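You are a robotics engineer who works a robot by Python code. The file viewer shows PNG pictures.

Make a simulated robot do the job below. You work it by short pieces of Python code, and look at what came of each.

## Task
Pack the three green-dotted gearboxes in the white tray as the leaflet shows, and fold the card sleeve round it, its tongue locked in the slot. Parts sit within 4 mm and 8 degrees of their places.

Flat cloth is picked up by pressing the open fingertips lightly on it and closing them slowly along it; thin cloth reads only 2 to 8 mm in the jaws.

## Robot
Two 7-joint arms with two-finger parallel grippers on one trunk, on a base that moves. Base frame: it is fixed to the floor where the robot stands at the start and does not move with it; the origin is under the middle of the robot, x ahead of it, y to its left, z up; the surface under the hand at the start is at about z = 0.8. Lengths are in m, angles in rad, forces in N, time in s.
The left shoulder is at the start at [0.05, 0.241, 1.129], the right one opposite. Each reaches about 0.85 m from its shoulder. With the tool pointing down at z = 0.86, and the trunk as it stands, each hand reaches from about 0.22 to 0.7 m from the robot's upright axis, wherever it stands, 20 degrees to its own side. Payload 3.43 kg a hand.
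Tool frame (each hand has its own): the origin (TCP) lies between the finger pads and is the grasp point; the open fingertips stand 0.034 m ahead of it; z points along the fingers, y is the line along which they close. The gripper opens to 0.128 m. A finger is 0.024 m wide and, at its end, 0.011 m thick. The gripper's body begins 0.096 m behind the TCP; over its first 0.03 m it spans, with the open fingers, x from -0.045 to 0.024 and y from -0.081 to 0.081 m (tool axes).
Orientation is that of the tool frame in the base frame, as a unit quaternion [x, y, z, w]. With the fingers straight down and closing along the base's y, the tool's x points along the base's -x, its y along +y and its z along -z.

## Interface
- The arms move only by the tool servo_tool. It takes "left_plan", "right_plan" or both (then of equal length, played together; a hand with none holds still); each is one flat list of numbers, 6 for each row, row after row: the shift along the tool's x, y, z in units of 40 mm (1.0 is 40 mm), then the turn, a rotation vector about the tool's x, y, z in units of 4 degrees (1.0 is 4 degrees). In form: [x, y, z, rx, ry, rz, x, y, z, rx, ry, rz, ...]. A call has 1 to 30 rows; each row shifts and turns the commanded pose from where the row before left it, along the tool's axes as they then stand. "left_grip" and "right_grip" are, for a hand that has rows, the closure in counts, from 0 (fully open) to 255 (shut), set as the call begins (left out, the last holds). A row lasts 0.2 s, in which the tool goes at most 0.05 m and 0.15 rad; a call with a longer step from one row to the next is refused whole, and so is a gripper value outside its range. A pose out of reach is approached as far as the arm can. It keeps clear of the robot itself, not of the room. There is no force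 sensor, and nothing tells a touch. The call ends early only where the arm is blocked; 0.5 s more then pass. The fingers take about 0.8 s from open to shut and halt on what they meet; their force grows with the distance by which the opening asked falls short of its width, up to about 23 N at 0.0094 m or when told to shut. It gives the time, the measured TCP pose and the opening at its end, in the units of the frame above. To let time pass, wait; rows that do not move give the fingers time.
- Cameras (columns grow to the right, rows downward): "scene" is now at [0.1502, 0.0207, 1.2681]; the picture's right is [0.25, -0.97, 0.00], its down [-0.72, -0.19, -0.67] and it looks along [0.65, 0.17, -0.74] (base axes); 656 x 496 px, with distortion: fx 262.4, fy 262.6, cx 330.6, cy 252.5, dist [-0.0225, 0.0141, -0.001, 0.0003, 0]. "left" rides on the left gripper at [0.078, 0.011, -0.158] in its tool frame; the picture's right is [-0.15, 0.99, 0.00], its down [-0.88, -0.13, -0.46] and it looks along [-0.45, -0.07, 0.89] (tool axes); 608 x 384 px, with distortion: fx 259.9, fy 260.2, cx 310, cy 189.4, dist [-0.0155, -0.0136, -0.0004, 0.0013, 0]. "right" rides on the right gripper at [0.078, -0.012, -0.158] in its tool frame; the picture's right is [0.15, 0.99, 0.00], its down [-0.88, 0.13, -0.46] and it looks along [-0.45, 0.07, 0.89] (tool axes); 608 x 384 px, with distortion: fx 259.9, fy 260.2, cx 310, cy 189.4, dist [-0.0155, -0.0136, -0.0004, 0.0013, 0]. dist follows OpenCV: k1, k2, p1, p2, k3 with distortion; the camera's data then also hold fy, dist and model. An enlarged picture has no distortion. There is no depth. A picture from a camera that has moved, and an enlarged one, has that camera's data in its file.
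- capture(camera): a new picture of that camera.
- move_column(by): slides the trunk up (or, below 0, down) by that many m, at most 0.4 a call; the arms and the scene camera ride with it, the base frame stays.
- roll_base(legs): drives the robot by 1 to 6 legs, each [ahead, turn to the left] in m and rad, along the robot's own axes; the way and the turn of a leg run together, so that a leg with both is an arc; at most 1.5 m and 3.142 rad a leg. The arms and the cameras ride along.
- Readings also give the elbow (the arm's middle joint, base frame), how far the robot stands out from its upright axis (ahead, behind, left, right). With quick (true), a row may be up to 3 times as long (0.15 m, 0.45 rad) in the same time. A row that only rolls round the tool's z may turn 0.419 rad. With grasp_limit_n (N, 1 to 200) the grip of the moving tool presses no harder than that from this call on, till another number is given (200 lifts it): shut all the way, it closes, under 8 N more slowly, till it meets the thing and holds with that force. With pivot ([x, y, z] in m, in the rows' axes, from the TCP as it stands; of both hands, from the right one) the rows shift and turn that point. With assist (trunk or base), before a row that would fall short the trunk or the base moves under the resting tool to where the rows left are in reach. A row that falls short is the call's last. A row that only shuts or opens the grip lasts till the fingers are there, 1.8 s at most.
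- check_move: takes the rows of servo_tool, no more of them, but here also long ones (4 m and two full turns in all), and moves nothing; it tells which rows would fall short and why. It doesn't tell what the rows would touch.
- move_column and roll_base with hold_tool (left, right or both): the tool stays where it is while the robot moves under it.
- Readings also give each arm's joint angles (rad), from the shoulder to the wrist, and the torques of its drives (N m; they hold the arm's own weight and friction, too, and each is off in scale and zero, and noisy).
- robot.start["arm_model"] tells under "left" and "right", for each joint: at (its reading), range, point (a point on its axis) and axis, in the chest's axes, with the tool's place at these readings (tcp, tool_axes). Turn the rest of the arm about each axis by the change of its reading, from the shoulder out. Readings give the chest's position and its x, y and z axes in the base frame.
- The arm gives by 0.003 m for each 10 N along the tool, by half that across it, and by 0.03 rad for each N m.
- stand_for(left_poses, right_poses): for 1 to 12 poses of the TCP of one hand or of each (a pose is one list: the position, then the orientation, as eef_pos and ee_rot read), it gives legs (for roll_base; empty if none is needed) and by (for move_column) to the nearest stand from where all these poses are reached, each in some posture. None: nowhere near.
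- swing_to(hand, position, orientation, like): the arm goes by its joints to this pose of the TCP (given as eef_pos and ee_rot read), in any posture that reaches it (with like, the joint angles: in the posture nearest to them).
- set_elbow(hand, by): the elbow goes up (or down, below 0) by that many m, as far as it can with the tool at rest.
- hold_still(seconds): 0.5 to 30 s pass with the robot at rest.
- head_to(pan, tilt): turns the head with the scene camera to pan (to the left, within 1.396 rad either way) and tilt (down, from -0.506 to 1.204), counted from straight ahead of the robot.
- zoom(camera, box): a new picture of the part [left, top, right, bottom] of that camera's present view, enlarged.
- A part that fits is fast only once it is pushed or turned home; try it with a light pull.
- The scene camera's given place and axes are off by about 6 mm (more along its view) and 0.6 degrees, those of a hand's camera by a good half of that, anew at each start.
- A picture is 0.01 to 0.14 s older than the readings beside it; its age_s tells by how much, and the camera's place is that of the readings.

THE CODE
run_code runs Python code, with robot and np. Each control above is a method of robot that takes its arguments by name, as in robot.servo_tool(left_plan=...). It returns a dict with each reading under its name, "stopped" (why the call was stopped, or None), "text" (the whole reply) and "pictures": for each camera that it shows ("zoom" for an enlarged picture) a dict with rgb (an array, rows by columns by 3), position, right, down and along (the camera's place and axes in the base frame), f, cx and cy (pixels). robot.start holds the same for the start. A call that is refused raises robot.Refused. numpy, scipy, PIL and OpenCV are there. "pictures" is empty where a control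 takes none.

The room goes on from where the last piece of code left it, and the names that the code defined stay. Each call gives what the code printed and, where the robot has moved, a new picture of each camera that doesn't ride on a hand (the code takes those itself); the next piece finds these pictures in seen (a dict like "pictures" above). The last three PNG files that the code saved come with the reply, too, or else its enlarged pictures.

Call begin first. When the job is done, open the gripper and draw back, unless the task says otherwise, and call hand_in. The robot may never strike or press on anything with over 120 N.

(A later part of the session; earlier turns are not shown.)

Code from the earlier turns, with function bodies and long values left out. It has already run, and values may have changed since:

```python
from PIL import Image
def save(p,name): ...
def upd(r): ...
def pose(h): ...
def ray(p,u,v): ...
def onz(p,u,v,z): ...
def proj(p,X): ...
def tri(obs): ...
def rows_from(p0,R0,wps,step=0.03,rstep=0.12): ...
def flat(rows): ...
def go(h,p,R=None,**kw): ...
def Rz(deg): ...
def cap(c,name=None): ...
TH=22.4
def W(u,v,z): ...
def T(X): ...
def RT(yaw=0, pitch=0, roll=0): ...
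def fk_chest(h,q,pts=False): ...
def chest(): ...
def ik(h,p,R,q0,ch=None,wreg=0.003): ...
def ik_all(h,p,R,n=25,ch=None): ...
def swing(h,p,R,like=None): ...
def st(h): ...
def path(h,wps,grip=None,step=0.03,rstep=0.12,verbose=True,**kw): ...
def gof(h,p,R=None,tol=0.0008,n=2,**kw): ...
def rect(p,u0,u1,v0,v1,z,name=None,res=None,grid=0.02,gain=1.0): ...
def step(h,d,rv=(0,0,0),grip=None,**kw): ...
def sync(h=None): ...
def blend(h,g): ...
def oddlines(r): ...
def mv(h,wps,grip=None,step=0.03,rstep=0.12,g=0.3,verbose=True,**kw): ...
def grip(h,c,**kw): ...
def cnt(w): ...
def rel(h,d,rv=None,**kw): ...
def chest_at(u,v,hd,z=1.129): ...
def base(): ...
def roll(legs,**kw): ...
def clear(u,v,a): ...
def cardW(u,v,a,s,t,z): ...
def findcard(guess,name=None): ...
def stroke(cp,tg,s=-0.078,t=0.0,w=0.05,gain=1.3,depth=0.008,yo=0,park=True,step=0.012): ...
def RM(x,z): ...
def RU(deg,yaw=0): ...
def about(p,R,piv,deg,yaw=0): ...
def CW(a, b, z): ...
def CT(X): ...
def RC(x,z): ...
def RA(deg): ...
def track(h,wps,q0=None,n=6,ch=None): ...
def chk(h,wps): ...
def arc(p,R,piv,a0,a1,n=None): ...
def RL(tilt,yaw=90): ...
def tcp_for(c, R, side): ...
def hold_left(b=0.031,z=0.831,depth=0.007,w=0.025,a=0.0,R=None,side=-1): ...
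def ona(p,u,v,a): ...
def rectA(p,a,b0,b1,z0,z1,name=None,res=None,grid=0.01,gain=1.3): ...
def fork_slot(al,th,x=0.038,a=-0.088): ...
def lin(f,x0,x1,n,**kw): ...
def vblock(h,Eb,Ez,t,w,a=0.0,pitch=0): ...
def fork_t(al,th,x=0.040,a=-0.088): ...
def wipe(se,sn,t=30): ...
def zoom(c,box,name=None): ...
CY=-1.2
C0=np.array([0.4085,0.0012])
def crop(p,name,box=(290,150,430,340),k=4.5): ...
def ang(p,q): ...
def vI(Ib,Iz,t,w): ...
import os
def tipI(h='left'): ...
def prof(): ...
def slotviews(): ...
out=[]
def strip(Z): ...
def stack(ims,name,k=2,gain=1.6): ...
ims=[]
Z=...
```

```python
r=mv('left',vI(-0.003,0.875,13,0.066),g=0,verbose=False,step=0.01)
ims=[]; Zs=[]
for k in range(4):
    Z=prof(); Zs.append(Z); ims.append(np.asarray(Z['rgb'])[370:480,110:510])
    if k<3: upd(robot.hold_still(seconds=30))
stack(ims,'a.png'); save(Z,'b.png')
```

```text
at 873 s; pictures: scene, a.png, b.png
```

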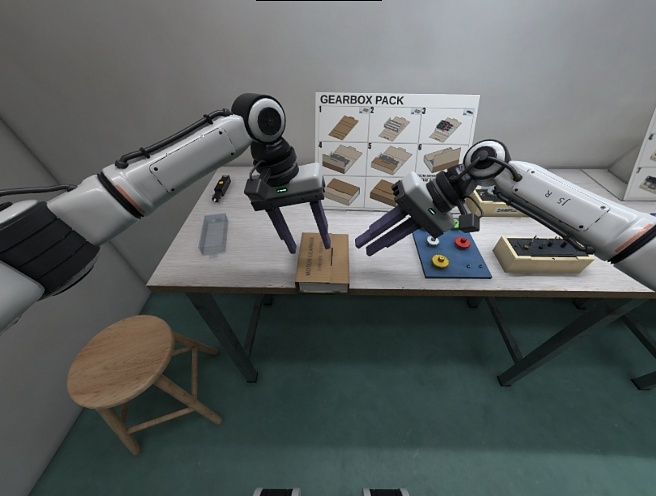

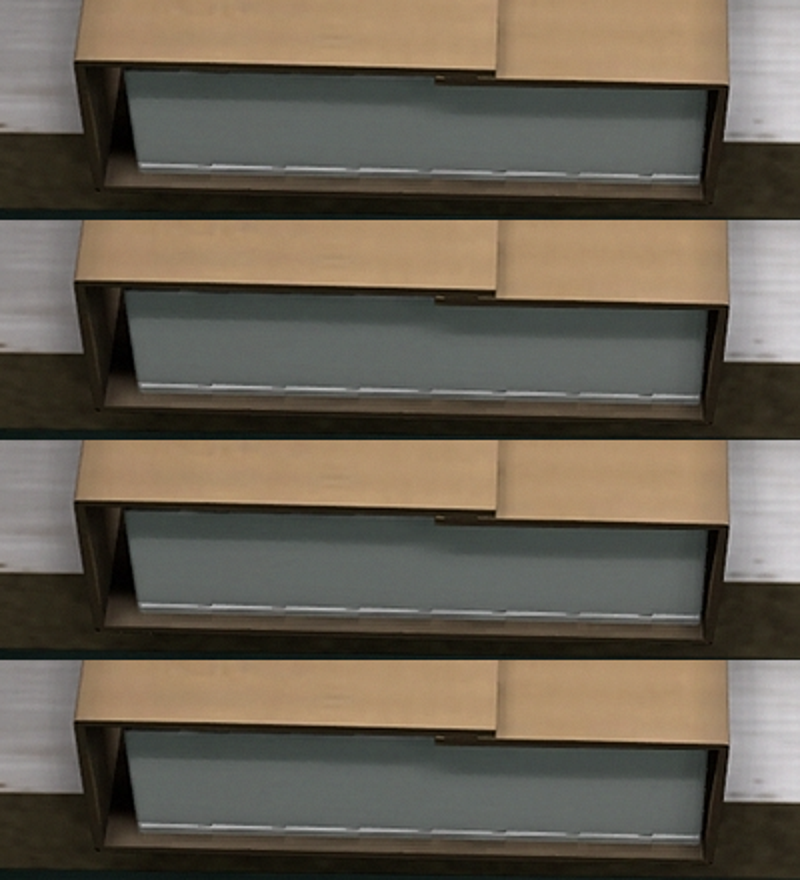

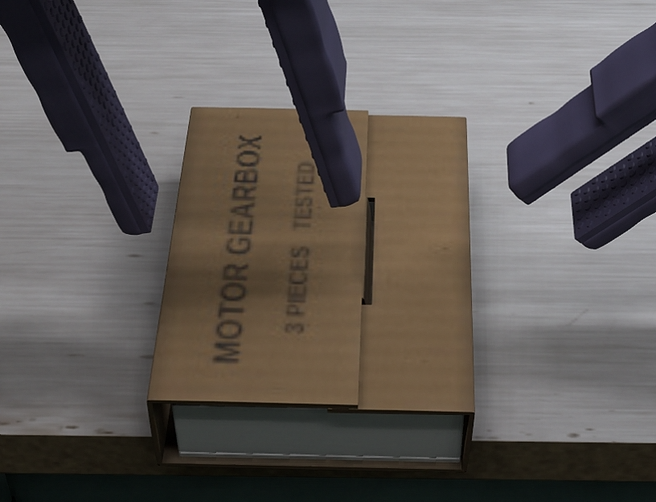

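```python
r=mv('left',vblock('left',0.16,0.90,20,0.066),verbose=True)
R45=RT(CY,35)
print(Rz(-TH-CY).apply(R45.apply([0,0,1])))
```

```text
left T [0.4134 0.1397 0.9464] err [ 2.  -2.1  3.2] rot [-0.04 -0.   -0.02] w 0.0652 t 874.1
[ 0.5736 -0.     -0.8192]
at 874 s; pictures: scene
```

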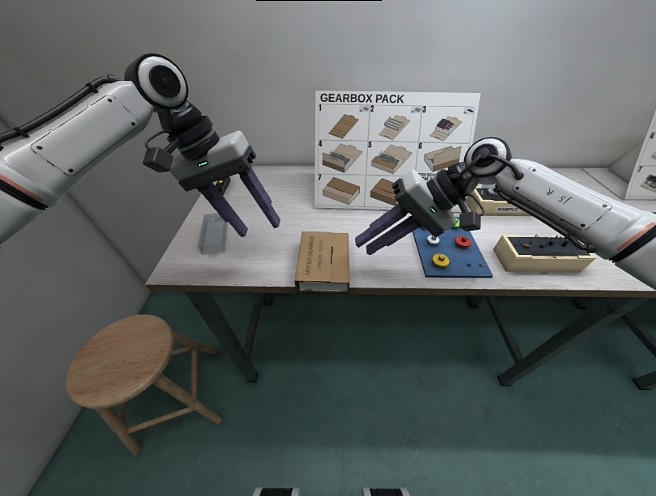

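```python
wps=[vblock('right',-0.10,0.90,30,0.023),(CW(-0.01,-0.03,0.93),RT(CY,15)),(CW(-0.01,0.0,0.90),RT(CY,60))]
chk('right',wps)
```

```text
6 every row is in reach
at 874 s; pictures: scene
```

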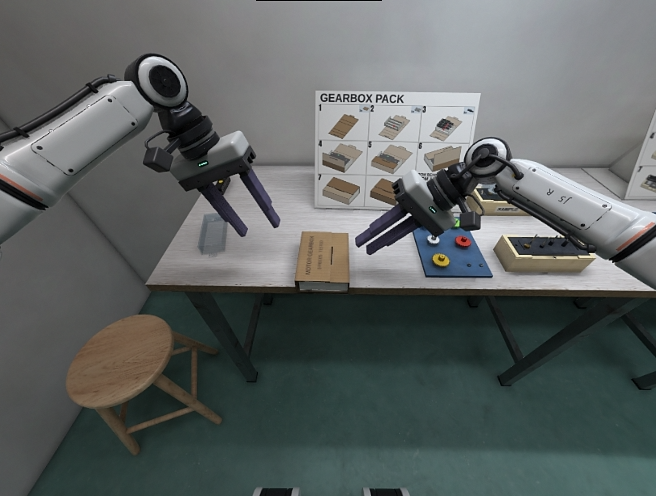

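```python
r=mv('right',wps[:2]); 
if not r['bad']: r=mv('right',wps[2:])
st('right')
pr=robot.capture(camera='right')['pictures']['right']; save(pr,'a.png'); print(CT(np.array(pr['position'])))
```

```text
right T [ 0.4005 -0.0288  0.9306] err [ 2.7 -0.2  0.6] rot [-0.25  0.19  0.39] w 0.0233 t 876.4
right T [0.399  0.0007 0.8995] err [ 0.5 -0.7 -0.5] rot [-0.16  0.12 -0.15] w 0.0233 t 878.3
right T [0.399  0.0007 0.8995] w 0.0233 q [1.566, 0.119, -1.913, 1.794, -2.683, 1.529, -1.211] tq [13.35, 0.92, 6.69, -1.41, -0.86, 0.26, -0.1]
[-0.186  -0.0112  0.9106]
at 878 s; pictures: scene, a.png
```

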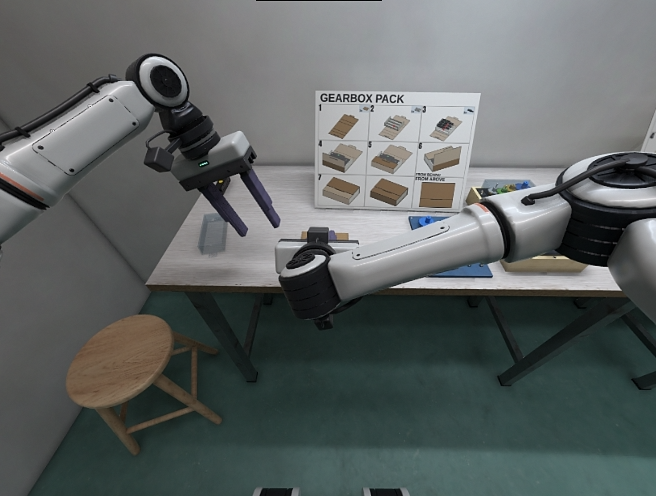

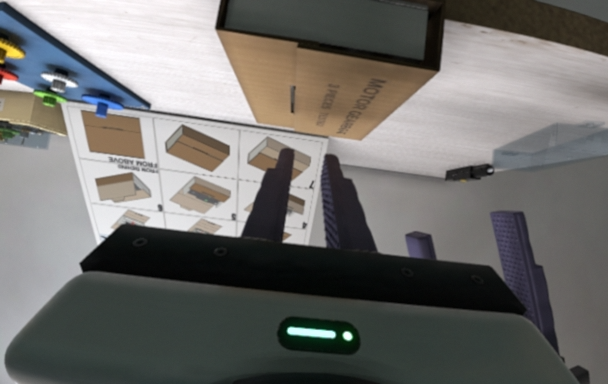

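```python
r=mv('right',(CW(-0.035,0.011,0.882),RT(CY,60)))
pr=robot.capture(camera='right')['pictures']['right']; print(CT(np.array(pr['position'])))
q=proj(pr,[CW(-0.075,b,z) for b in (-0.062,0.062) for z in (0.795,0.845)]); print(q)
box=[q[:,0].min(),max(q[:,1].min(),0),q[:,0].max(),q[:,1].max()]
Zf=zoom('right',box,'b.png')
rectA(Zf,-0.075,-0.065,0.065,0.79,0.85,'a.png',gain=2.0)
```

```text
right T [0.3742 0.0138 0.8816] err [ 0.4  0.8 -0.4] rot [-0.15  0.22  0.11] w 0.0233 t 879.2
[-0.2105  0.0001  0.8924]
[[200.2615   5.5812]
 [184.1777  95.401 ]
 [423.5444  44.1683]
 [414.7563 130.6724]]
at 879 s; pictures: scene, b.png, a.png
```

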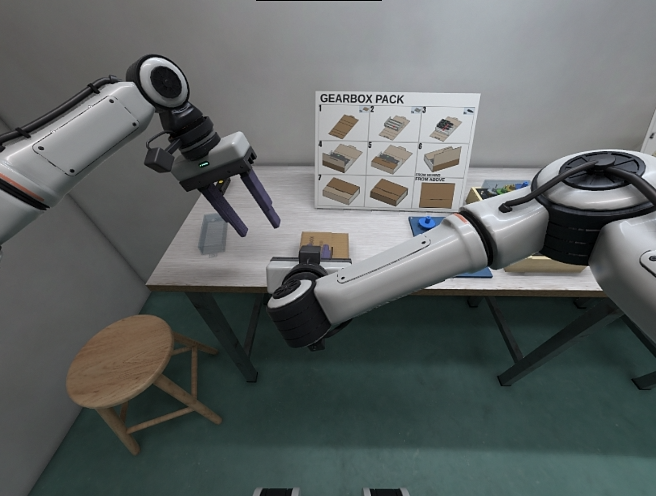

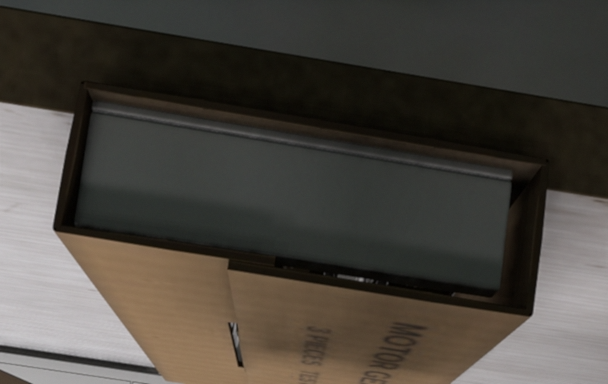

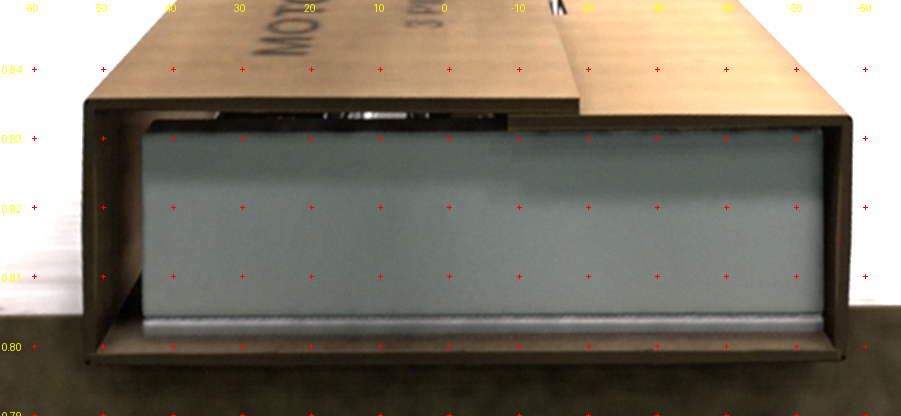

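```python
r=mv('right',[(CW(-0.01,0.0,0.91),RT(CY,55)),(CW(-0.01,-0.03,0.93),RT(CY,15)),vblock('right',-0.10,0.89,35,0.03)],grip=cnt(0.03))
r=mv('right',vblock('right',-0.072,0.829,43,0.03))
r=mv('left',[vblock('left',0.085,0.86,35,0.075),vblock('left',0.072,0.818,35,0.075)],grip=cnt(0.075))
r=mv('left',vblock('left',0.064,0.810,35,0.075),step=0.006)
print(tipI('left'),tipI('right'))
Z=prof(); save(Z,'a.png')
```

```text
right T [ 0.4096 -0.1072  0.9248] err [ 3.3 -1.2 -1.7] rot [ 0.29  0.03 -0.03] w 0.0304 t 882.4
right T [ 0.4083 -0.0825  0.8646] err [1.5 0.5 0.5] rot [-0.2  -0.19  0.14] w 0.0304 t 883.4
left T [0.407  0.0605 0.866 ] err [-2.8 -1.5 -1.4] rot [-0.01  0.1  -0.21] w 0.0746 t 884.8
left T [0.4098 0.0519 0.8579] err [ 0.2 -2.1 -1.5] rot [ 0.13  0.22 -0.13] w 0.0746 t 885.7
(array([0.0001, 0.0618, 0.8087]), array([0.0001, 0.0006, 0.8513])) (array([ 0.0021, -0.0507,  0.8488]), array([ 0.0022, -0.073 ,  0.8281]))
at 886 s; pictures: scene, a.png
```

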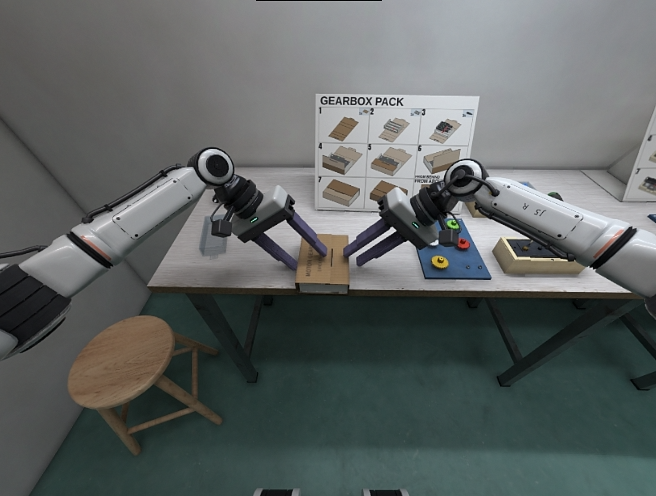

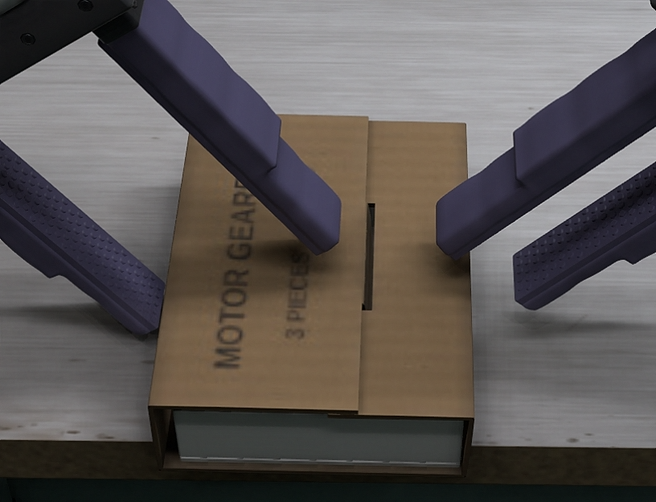

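```python
def front(name=None):
    Z=prof(); 
    rectA(Z,-0.075,-0.066,0.066,0.792,0.848,'tmp.png',gain=1.9); im=np.asarray(Image.open('tmp.png')); os.remove('tmp.png')
    return im,Z
ims=[]
r=mv('left',vblock('left',0.0585,0.8105,35,0.075),step=0.004,verbose=False); print(tipI('left'))
for Eb in [-0.060,-0.056,-0.053]:
    r=mv('right',vblock('right',Eb,0.829,43,0.03),step=0.004,g=0,verbose=False); print(Eb,tipI('right')[1],tipI('left')[0])
    im,Z=front(); ims.append(im)
Image.fromarray(np.vstack(ims)).save('a.png'); save(Z,'b.png')
```

```text
(array([0.0007, 0.0583, 0.8072]), array([ 0.0002, -0.003 ,  0.8499]))
-0.06 [-0.0006 -0.0607  0.8291] [0.0009 0.0584 0.807 ]
-0.056 [-0.0014 -0.0556  0.8286] [0.0008 0.0583 0.8071]
-0.053 [-0.0016 -0.0546  0.8293] [0.0009 0.0586 0.8071]
at 888 s; pictures: scene, a.png, b.png
```

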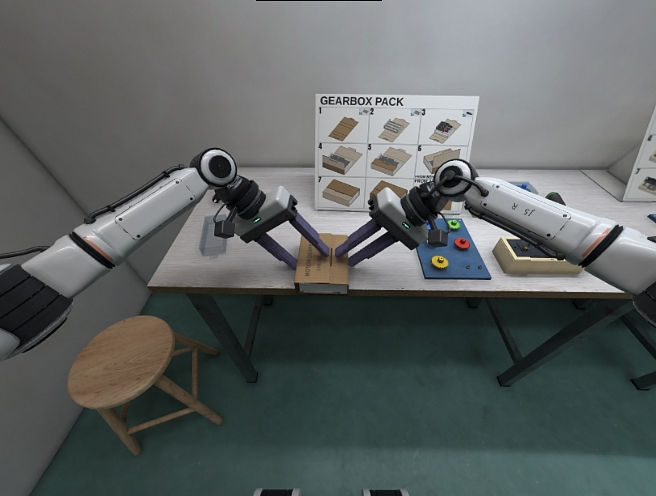

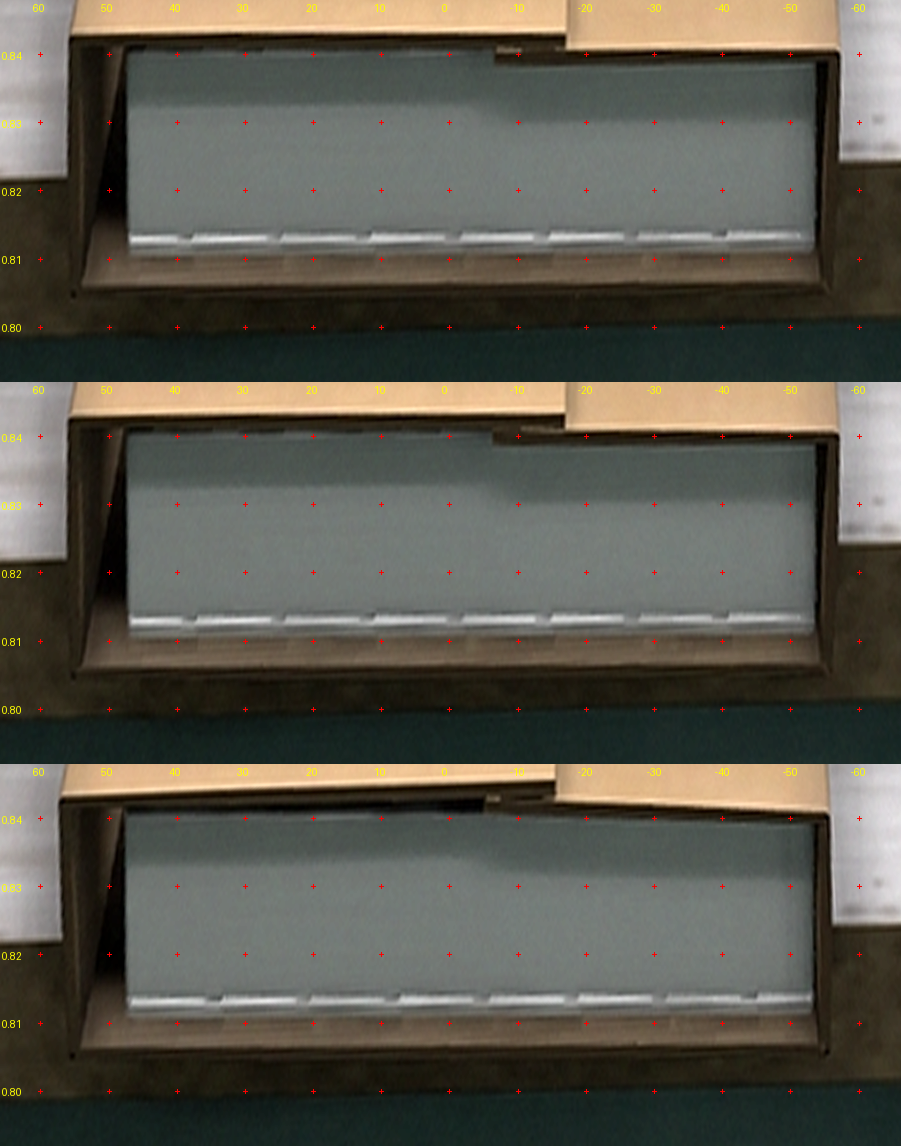

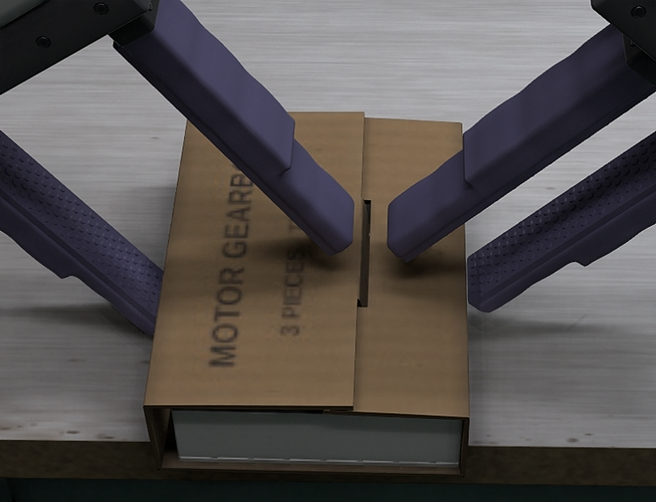

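```python
ims=[]
for Eb in [-0.0505,-0.0485]:
    r=mv('right',vblock('right',Eb,0.829,43,0.03),step=0.004,g=0,verbose=False); print(Eb,tipI('right')[1],tipI('left')[0])
    im,Z=front(); ims.append(im)
Image.fromarray(np.vstack(ims)).save('a.png'); save(Z,'b.png')
```

```text
-0.0505 [-0.0009 -0.0531  0.8282] [0.0011 0.059  0.8082]
-0.0485 [ 0.0003 -0.051   0.828 ] [0.0013 0.0594 0.8084]
at 890 s; pictures: scene, a.png, b.png
```

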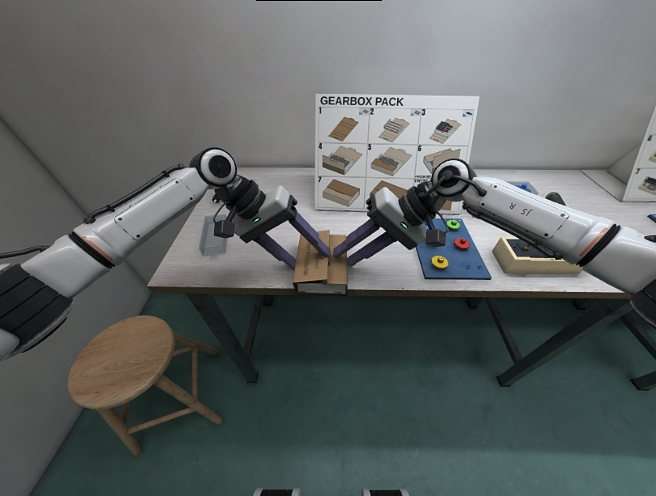

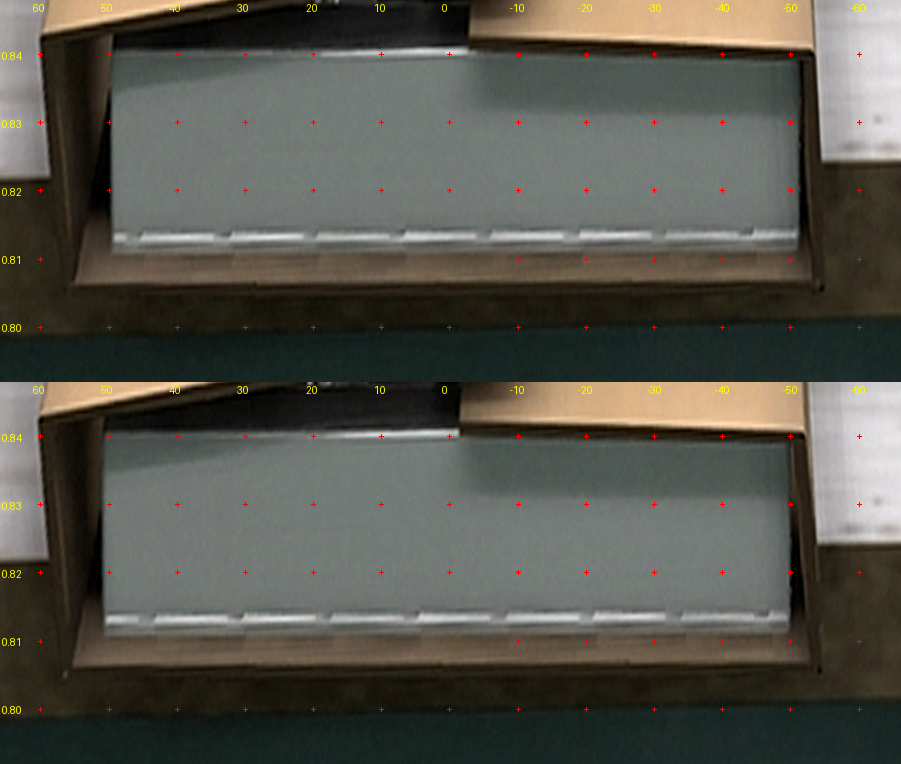

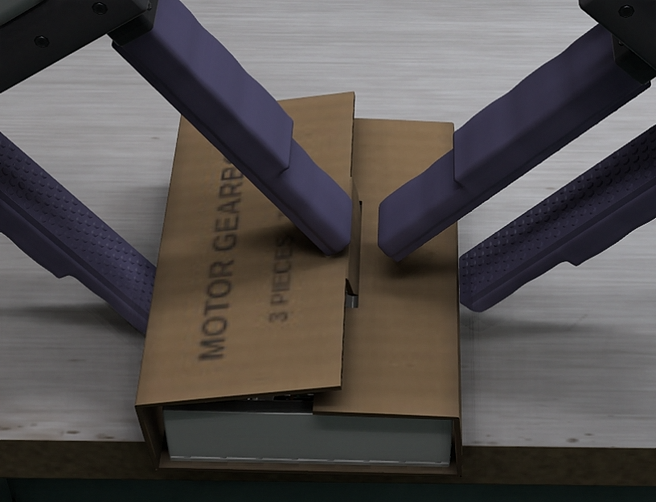

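```python
def front(name=None):
    Z=prof(); 
    rectA(Z,-0.075,-0.066,0.066,0.800,0.858,'tmp.png',gain=1.9); im=np.asarray(Image.open('tmp.png')); os.remove('tmp.png')
    return im,Z
ims=[]
r=mv('left',[vI(-0.003,0.8505,30,0.075),vI(-0.003,0.8445,22,0.075)],step=0.003,rstep=0.04,g=0,verbose=False); print(tipI('left'))
im,Z=front(); ims.append(im)
r=mv('right',vblock('right',-0.0545,0.829,43,0.03),step=0.002,g=0,verbose=False); print(tipI('right'))
im,Z=front(); ims.append(im)
Image.fromarray(np.vstack(ims)).save('a.png'); save(Z,'b.png')
```

```text
(array([0.0011, 0.0663, 0.8168]), array([ 0.0012, -0.0029,  0.8446]))
(array([-0.0016, -0.034 ,  0.8483]), array([-0.0014, -0.0563,  0.8274]))
at 892 s; pictures: scene, a.png, b.png
```

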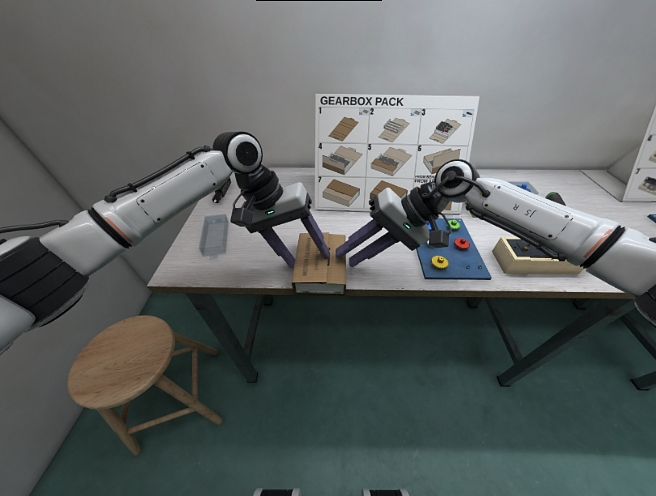

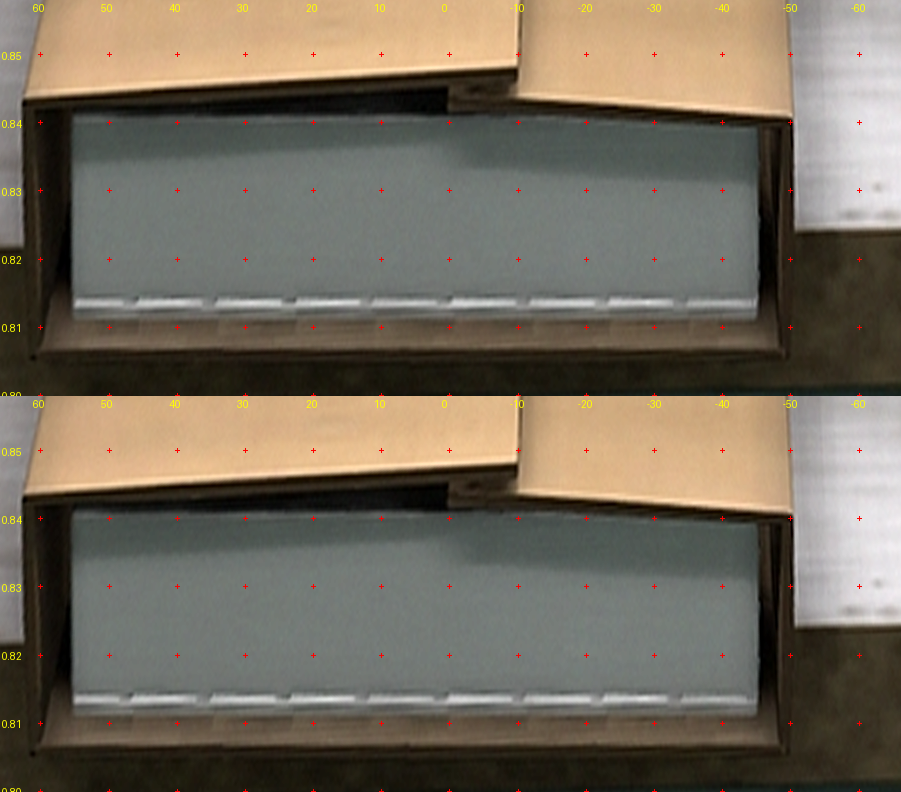

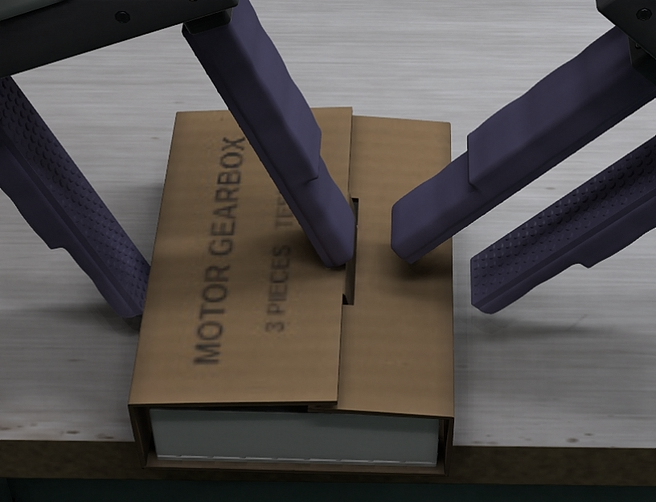

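```python
C0=list(C0); C0[1]+=0.0058
ims=[]
r=mv('left',[vI(-0.008,0.841,17,0.075),vI(-0.008,0.831,13,0.075)],step=0.003,rstep=0.04,g=0,verbose=False); print(tipI('left'),r['left_joint torques'])
im,Z=front(); ims.append(im)
Image.fromarray(np.vstack(ims)).save('a.png'); save(Z,'b.png')
pr=robot.capture(camera='right')['pictures']['right']
q=proj(pr,[CW(-0.02,-0.017,0.836)])[0]; print(q)
Zr=zoom('right',[q[0]-50,q[1]-45,q[0]+50,q[1]+25],'c.png')
```

```text
(array([0.0009, 0.0656, 0.8194]), array([ 0.0008, -0.0068,  0.8374])) [10.54, -0.37, 1.47, 1.02, -0.34, -0.16, 0.1]
[341.7371 140.7995]
at 894 s; pictures: scene, a.png, b.png, c.png
```

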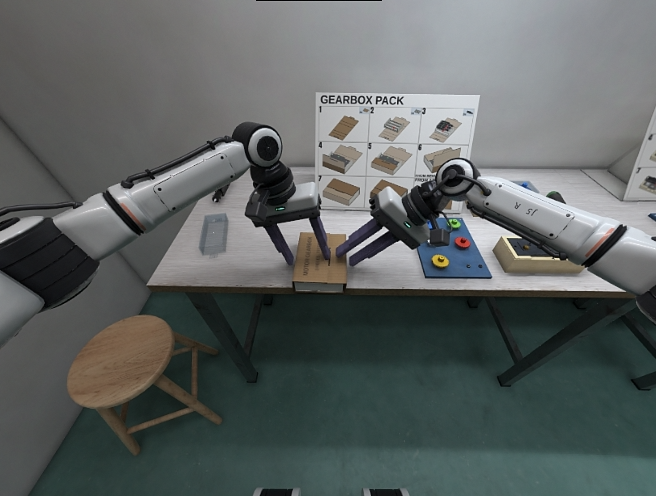

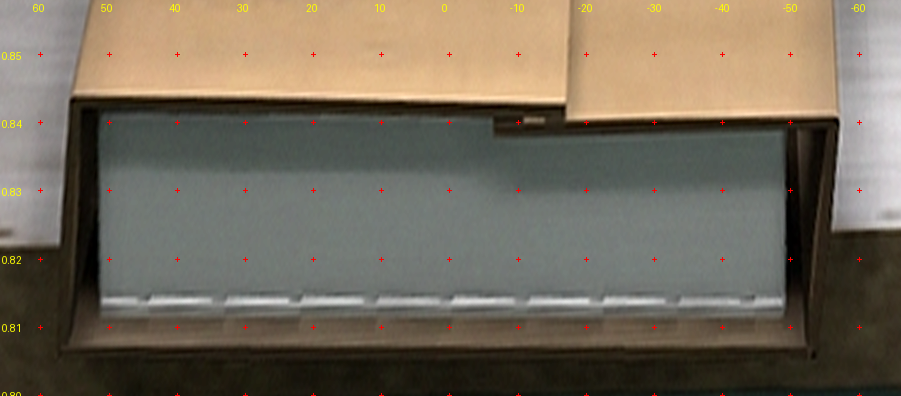

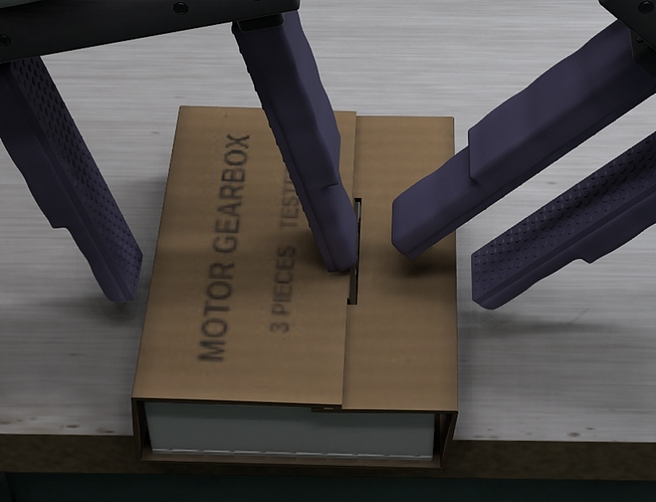

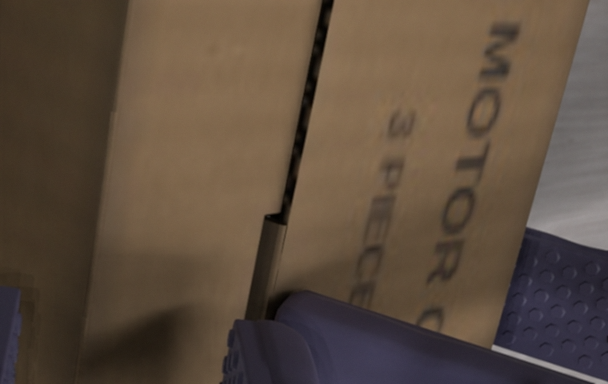

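```python
ims=[]
r=mv('left',vI(-0.007,0.835,13,0.075),step=0.003,g=0,verbose=False); print(tipI('left'),r['left_joint torques'])
for Eb,Ib in [(-0.0545,-0.007),(-0.0515,-0.0055),(-0.0495,-0.0045)]:
    r=mv('left',vI(Ib,0.835,13,0.075),step=0.003,g=0,verbose=False)
    r=mv('right',vblock('right',Eb,0.830,43,0.03),step=0.003,g=0,verbose=False); print(Eb,tipI('right')[1],tipI('left')[1])
    im,Z=front(); ims.append(im)
Image.fromarray(np.vstack(ims)).save('a.png'); save(Z,'b.png')
```

```text
(array([0.0013, 0.0657, 0.8205]), array([ 0.0014, -0.0071,  0.8383])) [13.32, 0.82, 2.92, 1.15, -0.16, -0.86, -0.03]
-0.0545 [-0.0002 -0.0553  0.8298] [ 0.0013 -0.007   0.8382]
-0.0515 [-0.0013 -0.0545  0.8298] [ 0.0007 -0.0068  0.8377]
-0.0495 [-0.     -0.0523  0.8292] [ 0.0002 -0.0035  0.8376]
at 898 s; pictures: scene, a.png, b.png
```

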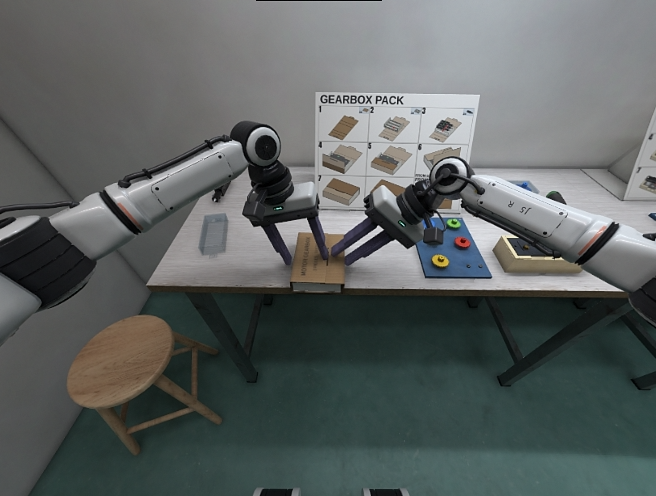

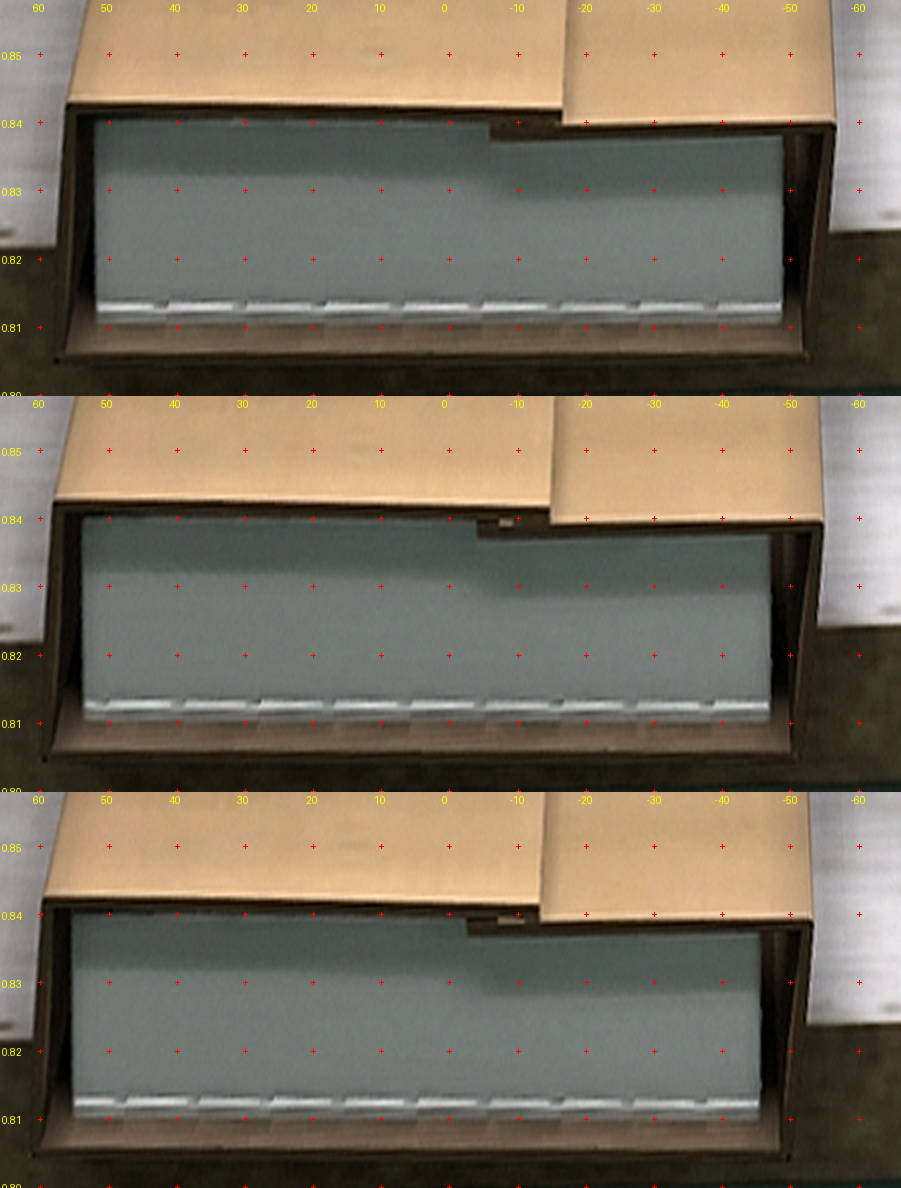

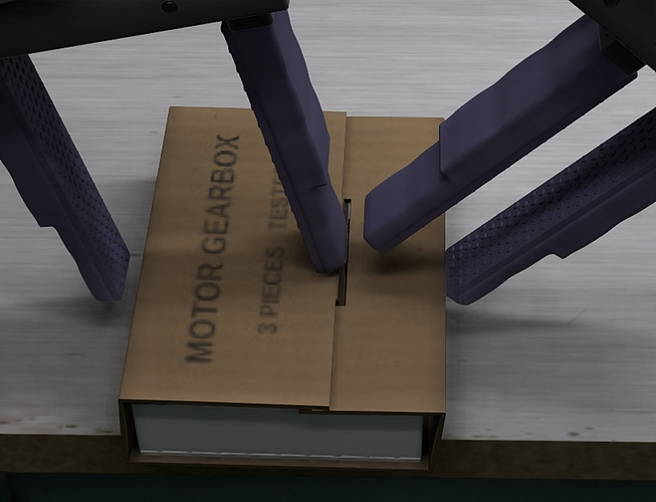

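```python
C0[1]+=0.0056
ims=[]
r=mv('right',vblock('right',-0.066,0.830,43,0.03),step=0.004,g=0,verbose=False)
for Iz in [0.841,0.845,0.851]:
    r=mv('left',vI(-0.009,Iz,13,0.075),step=0.003,g=0,verbose=False); print(tipI('left')[1])
    im,Z=front(); ims.append(im)
Image.fromarray(np.vstack(ims)).save('a.png'); save(Z,'b.png')
```

```text
[-0.0018 -0.0086  0.8402]
[ 0.0002 -0.0087  0.845 ]
[ 0.0008 -0.0083  0.8499]
at 901 s; pictures: scene, a.png, b.png
```

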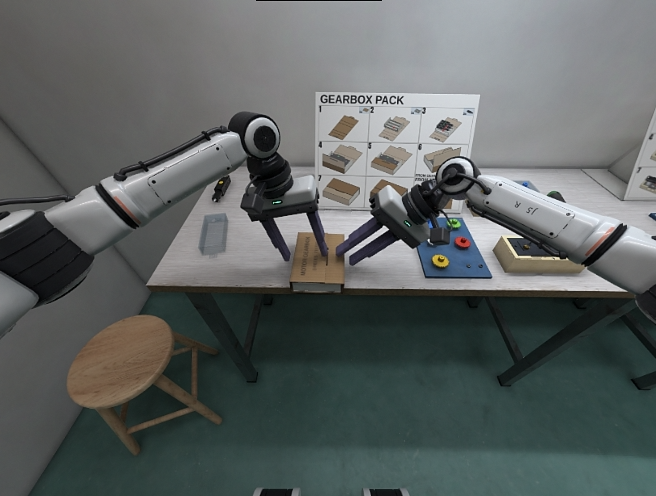

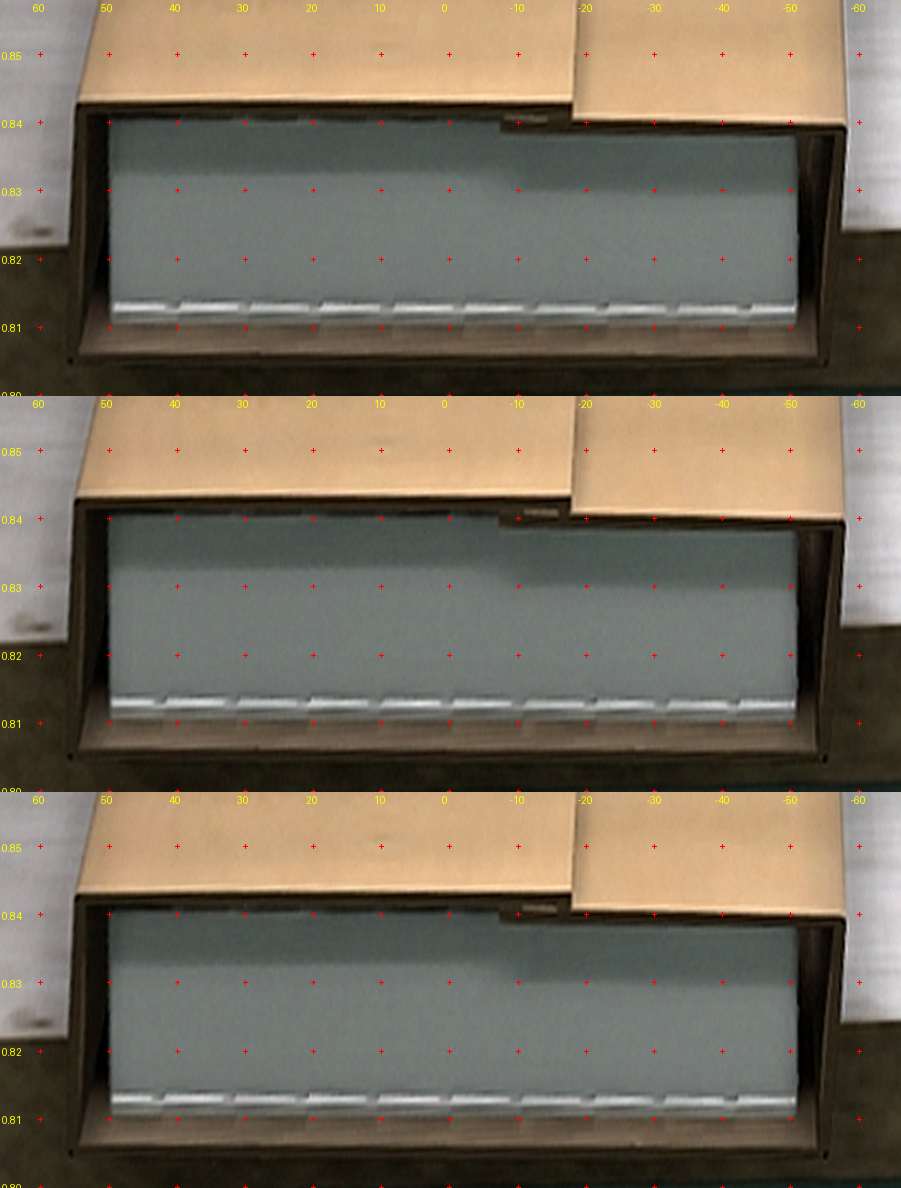

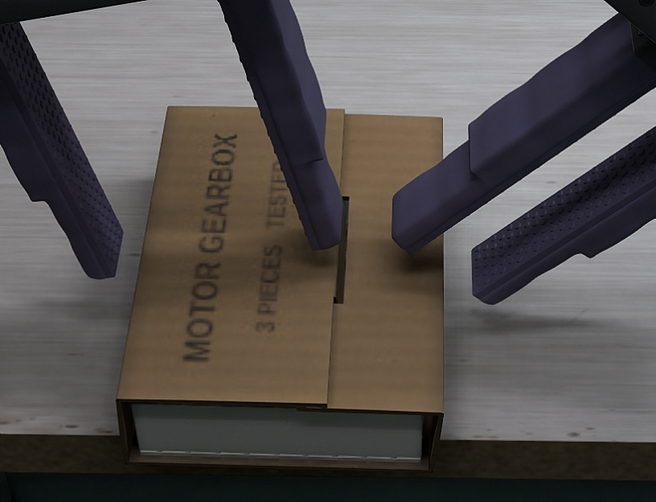

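```python
ims=[]
r=mv('left',[vI(-0.004,0.853,20,0.075),vblock('left',0.066,0.815,35,0.075),vblock('left',0.0605,0.8095,35,0.075)],step=0.005,rstep=0.06,verbose=False); print(tipI('left'))
for Eb in [-0.0575,-0.0555,-0.0535]:
    r=mv('right',vblock('right',Eb,0.829,43,0.03),step=0.003,g=0,verbose=False); print(Eb,tipI('right')[1],tipI('left')[0])
    im,Z=front(); ims.append(im)
Image.fromarray(np.vstack(ims)).save('a.png'); save(Z,'b.png')
```

```text
(array([0.0005, 0.0612, 0.8084]), array([0.0003, 0.0001, 0.8511]))
-0.0575 [-0.0007 -0.058   0.8293] [0.0004 0.0614 0.8085]
-0.0555 [-0.0019 -0.0571  0.8299] [0.0005 0.0614 0.8085]
-0.0535 [-0.0014 -0.0534  0.8291] [0.0004 0.0614 0.8084]
at 906 s; pictures: scene, a.png, b.png
```

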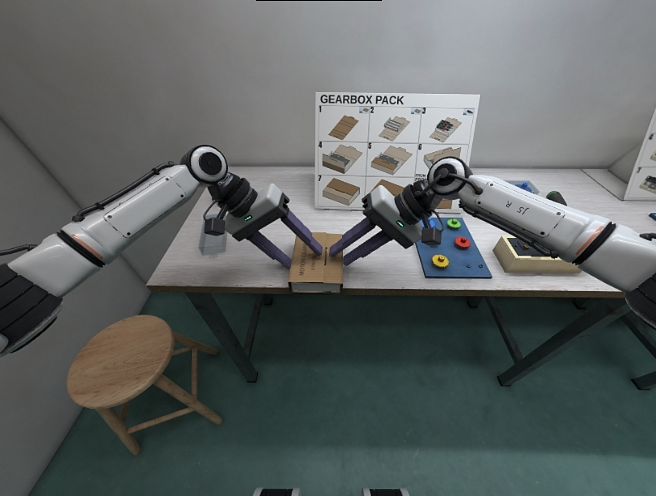

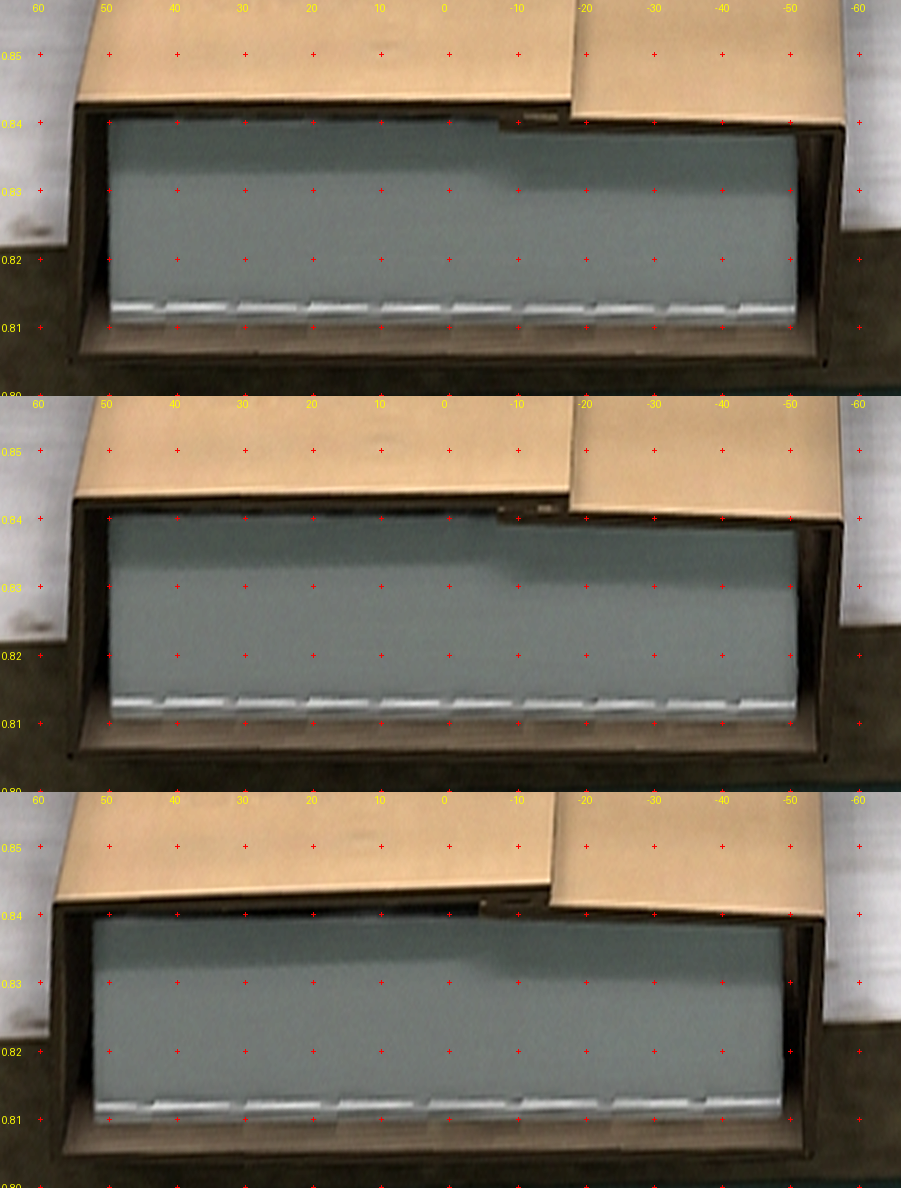

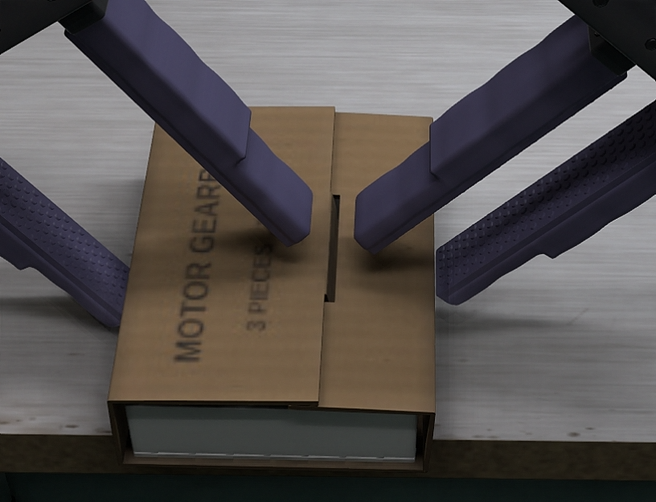

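```python
ims=[]
for Eb in [-0.052,-0.0505]:
    r=mv('right',vblock('right',Eb,0.829,43,0.03),step=0.003,g=0,verbose=False); print(Eb,tipI('right')[1],tipI('left')[0])
    im,Z=front(); ims.append(im)
Image.fromarray(np.vstack(ims)).save('a.png'); save(Z,'b.png')
```

```text
-0.052 [-0.0007 -0.0534  0.8285] [0.0004 0.0613 0.8085]
-0.0505 [-0.0009 -0.0514  0.8288] [0.0004 0.0616 0.8084]
at 907 s; pictures: scene, a.png, b.png
```

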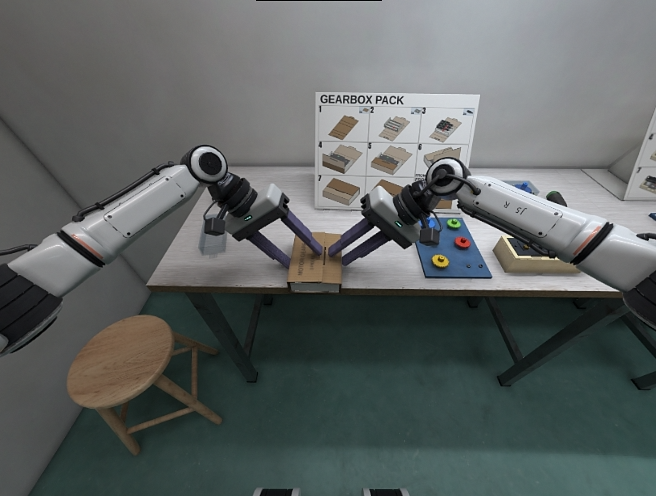

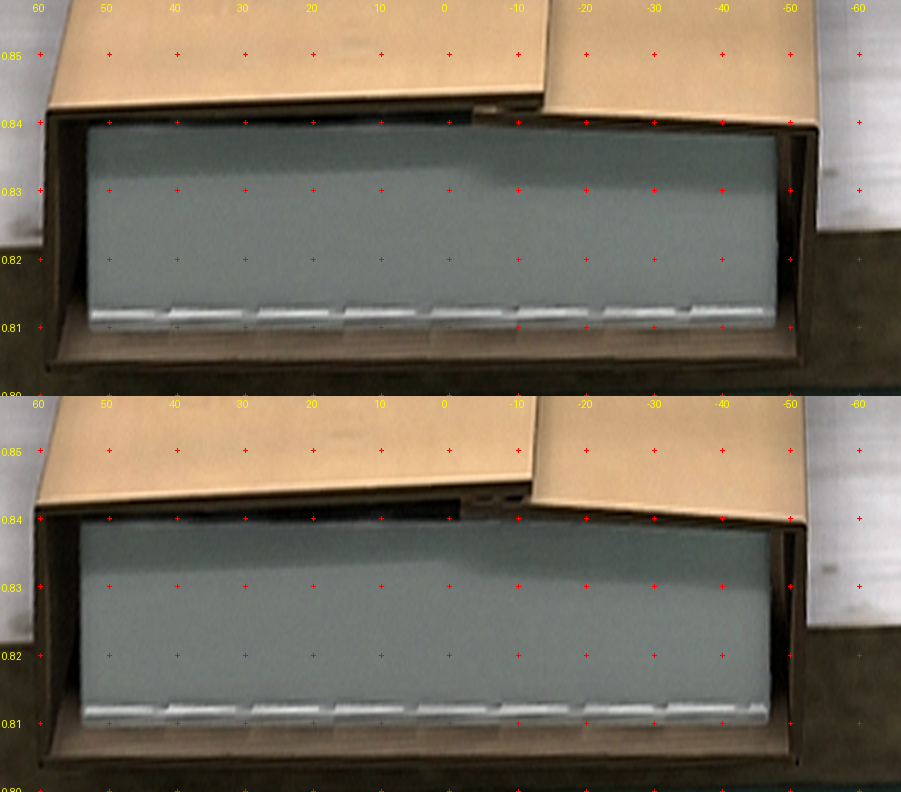

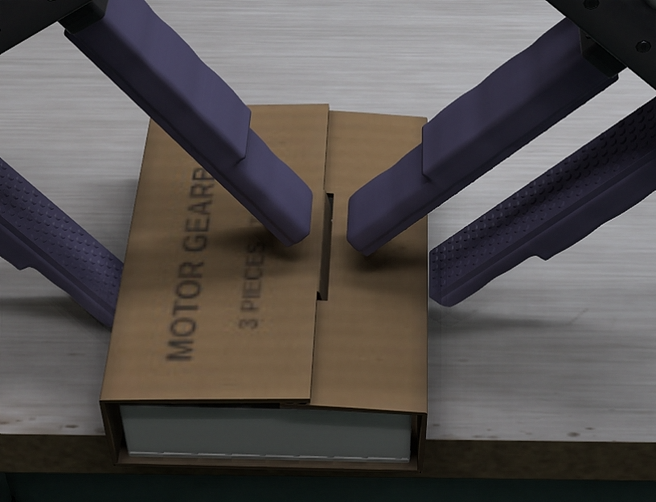

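```python
ims=[]
for Eb in [-0.0492,-0.048]:
    r=mv('right',vblock('right',Eb,0.829,43,0.03),step=0.003,g=0,verbose=False); print(Eb,tipI('right')[1],tipI('left')[0])
    im,Z=front(); ims.append(im)
Image.fromarray(np.vstack(ims)).save('a.png'); save(Z,'b.png')
```

```text
-0.0492 [-0.0006 -0.0508  0.8283] [0.0002 0.0636 0.8084]
-0.048 [-0.0002 -0.0501  0.8278] [0.0002 0.0636 0.8084]
at 908 s; pictures: scene, a.png, b.png
```

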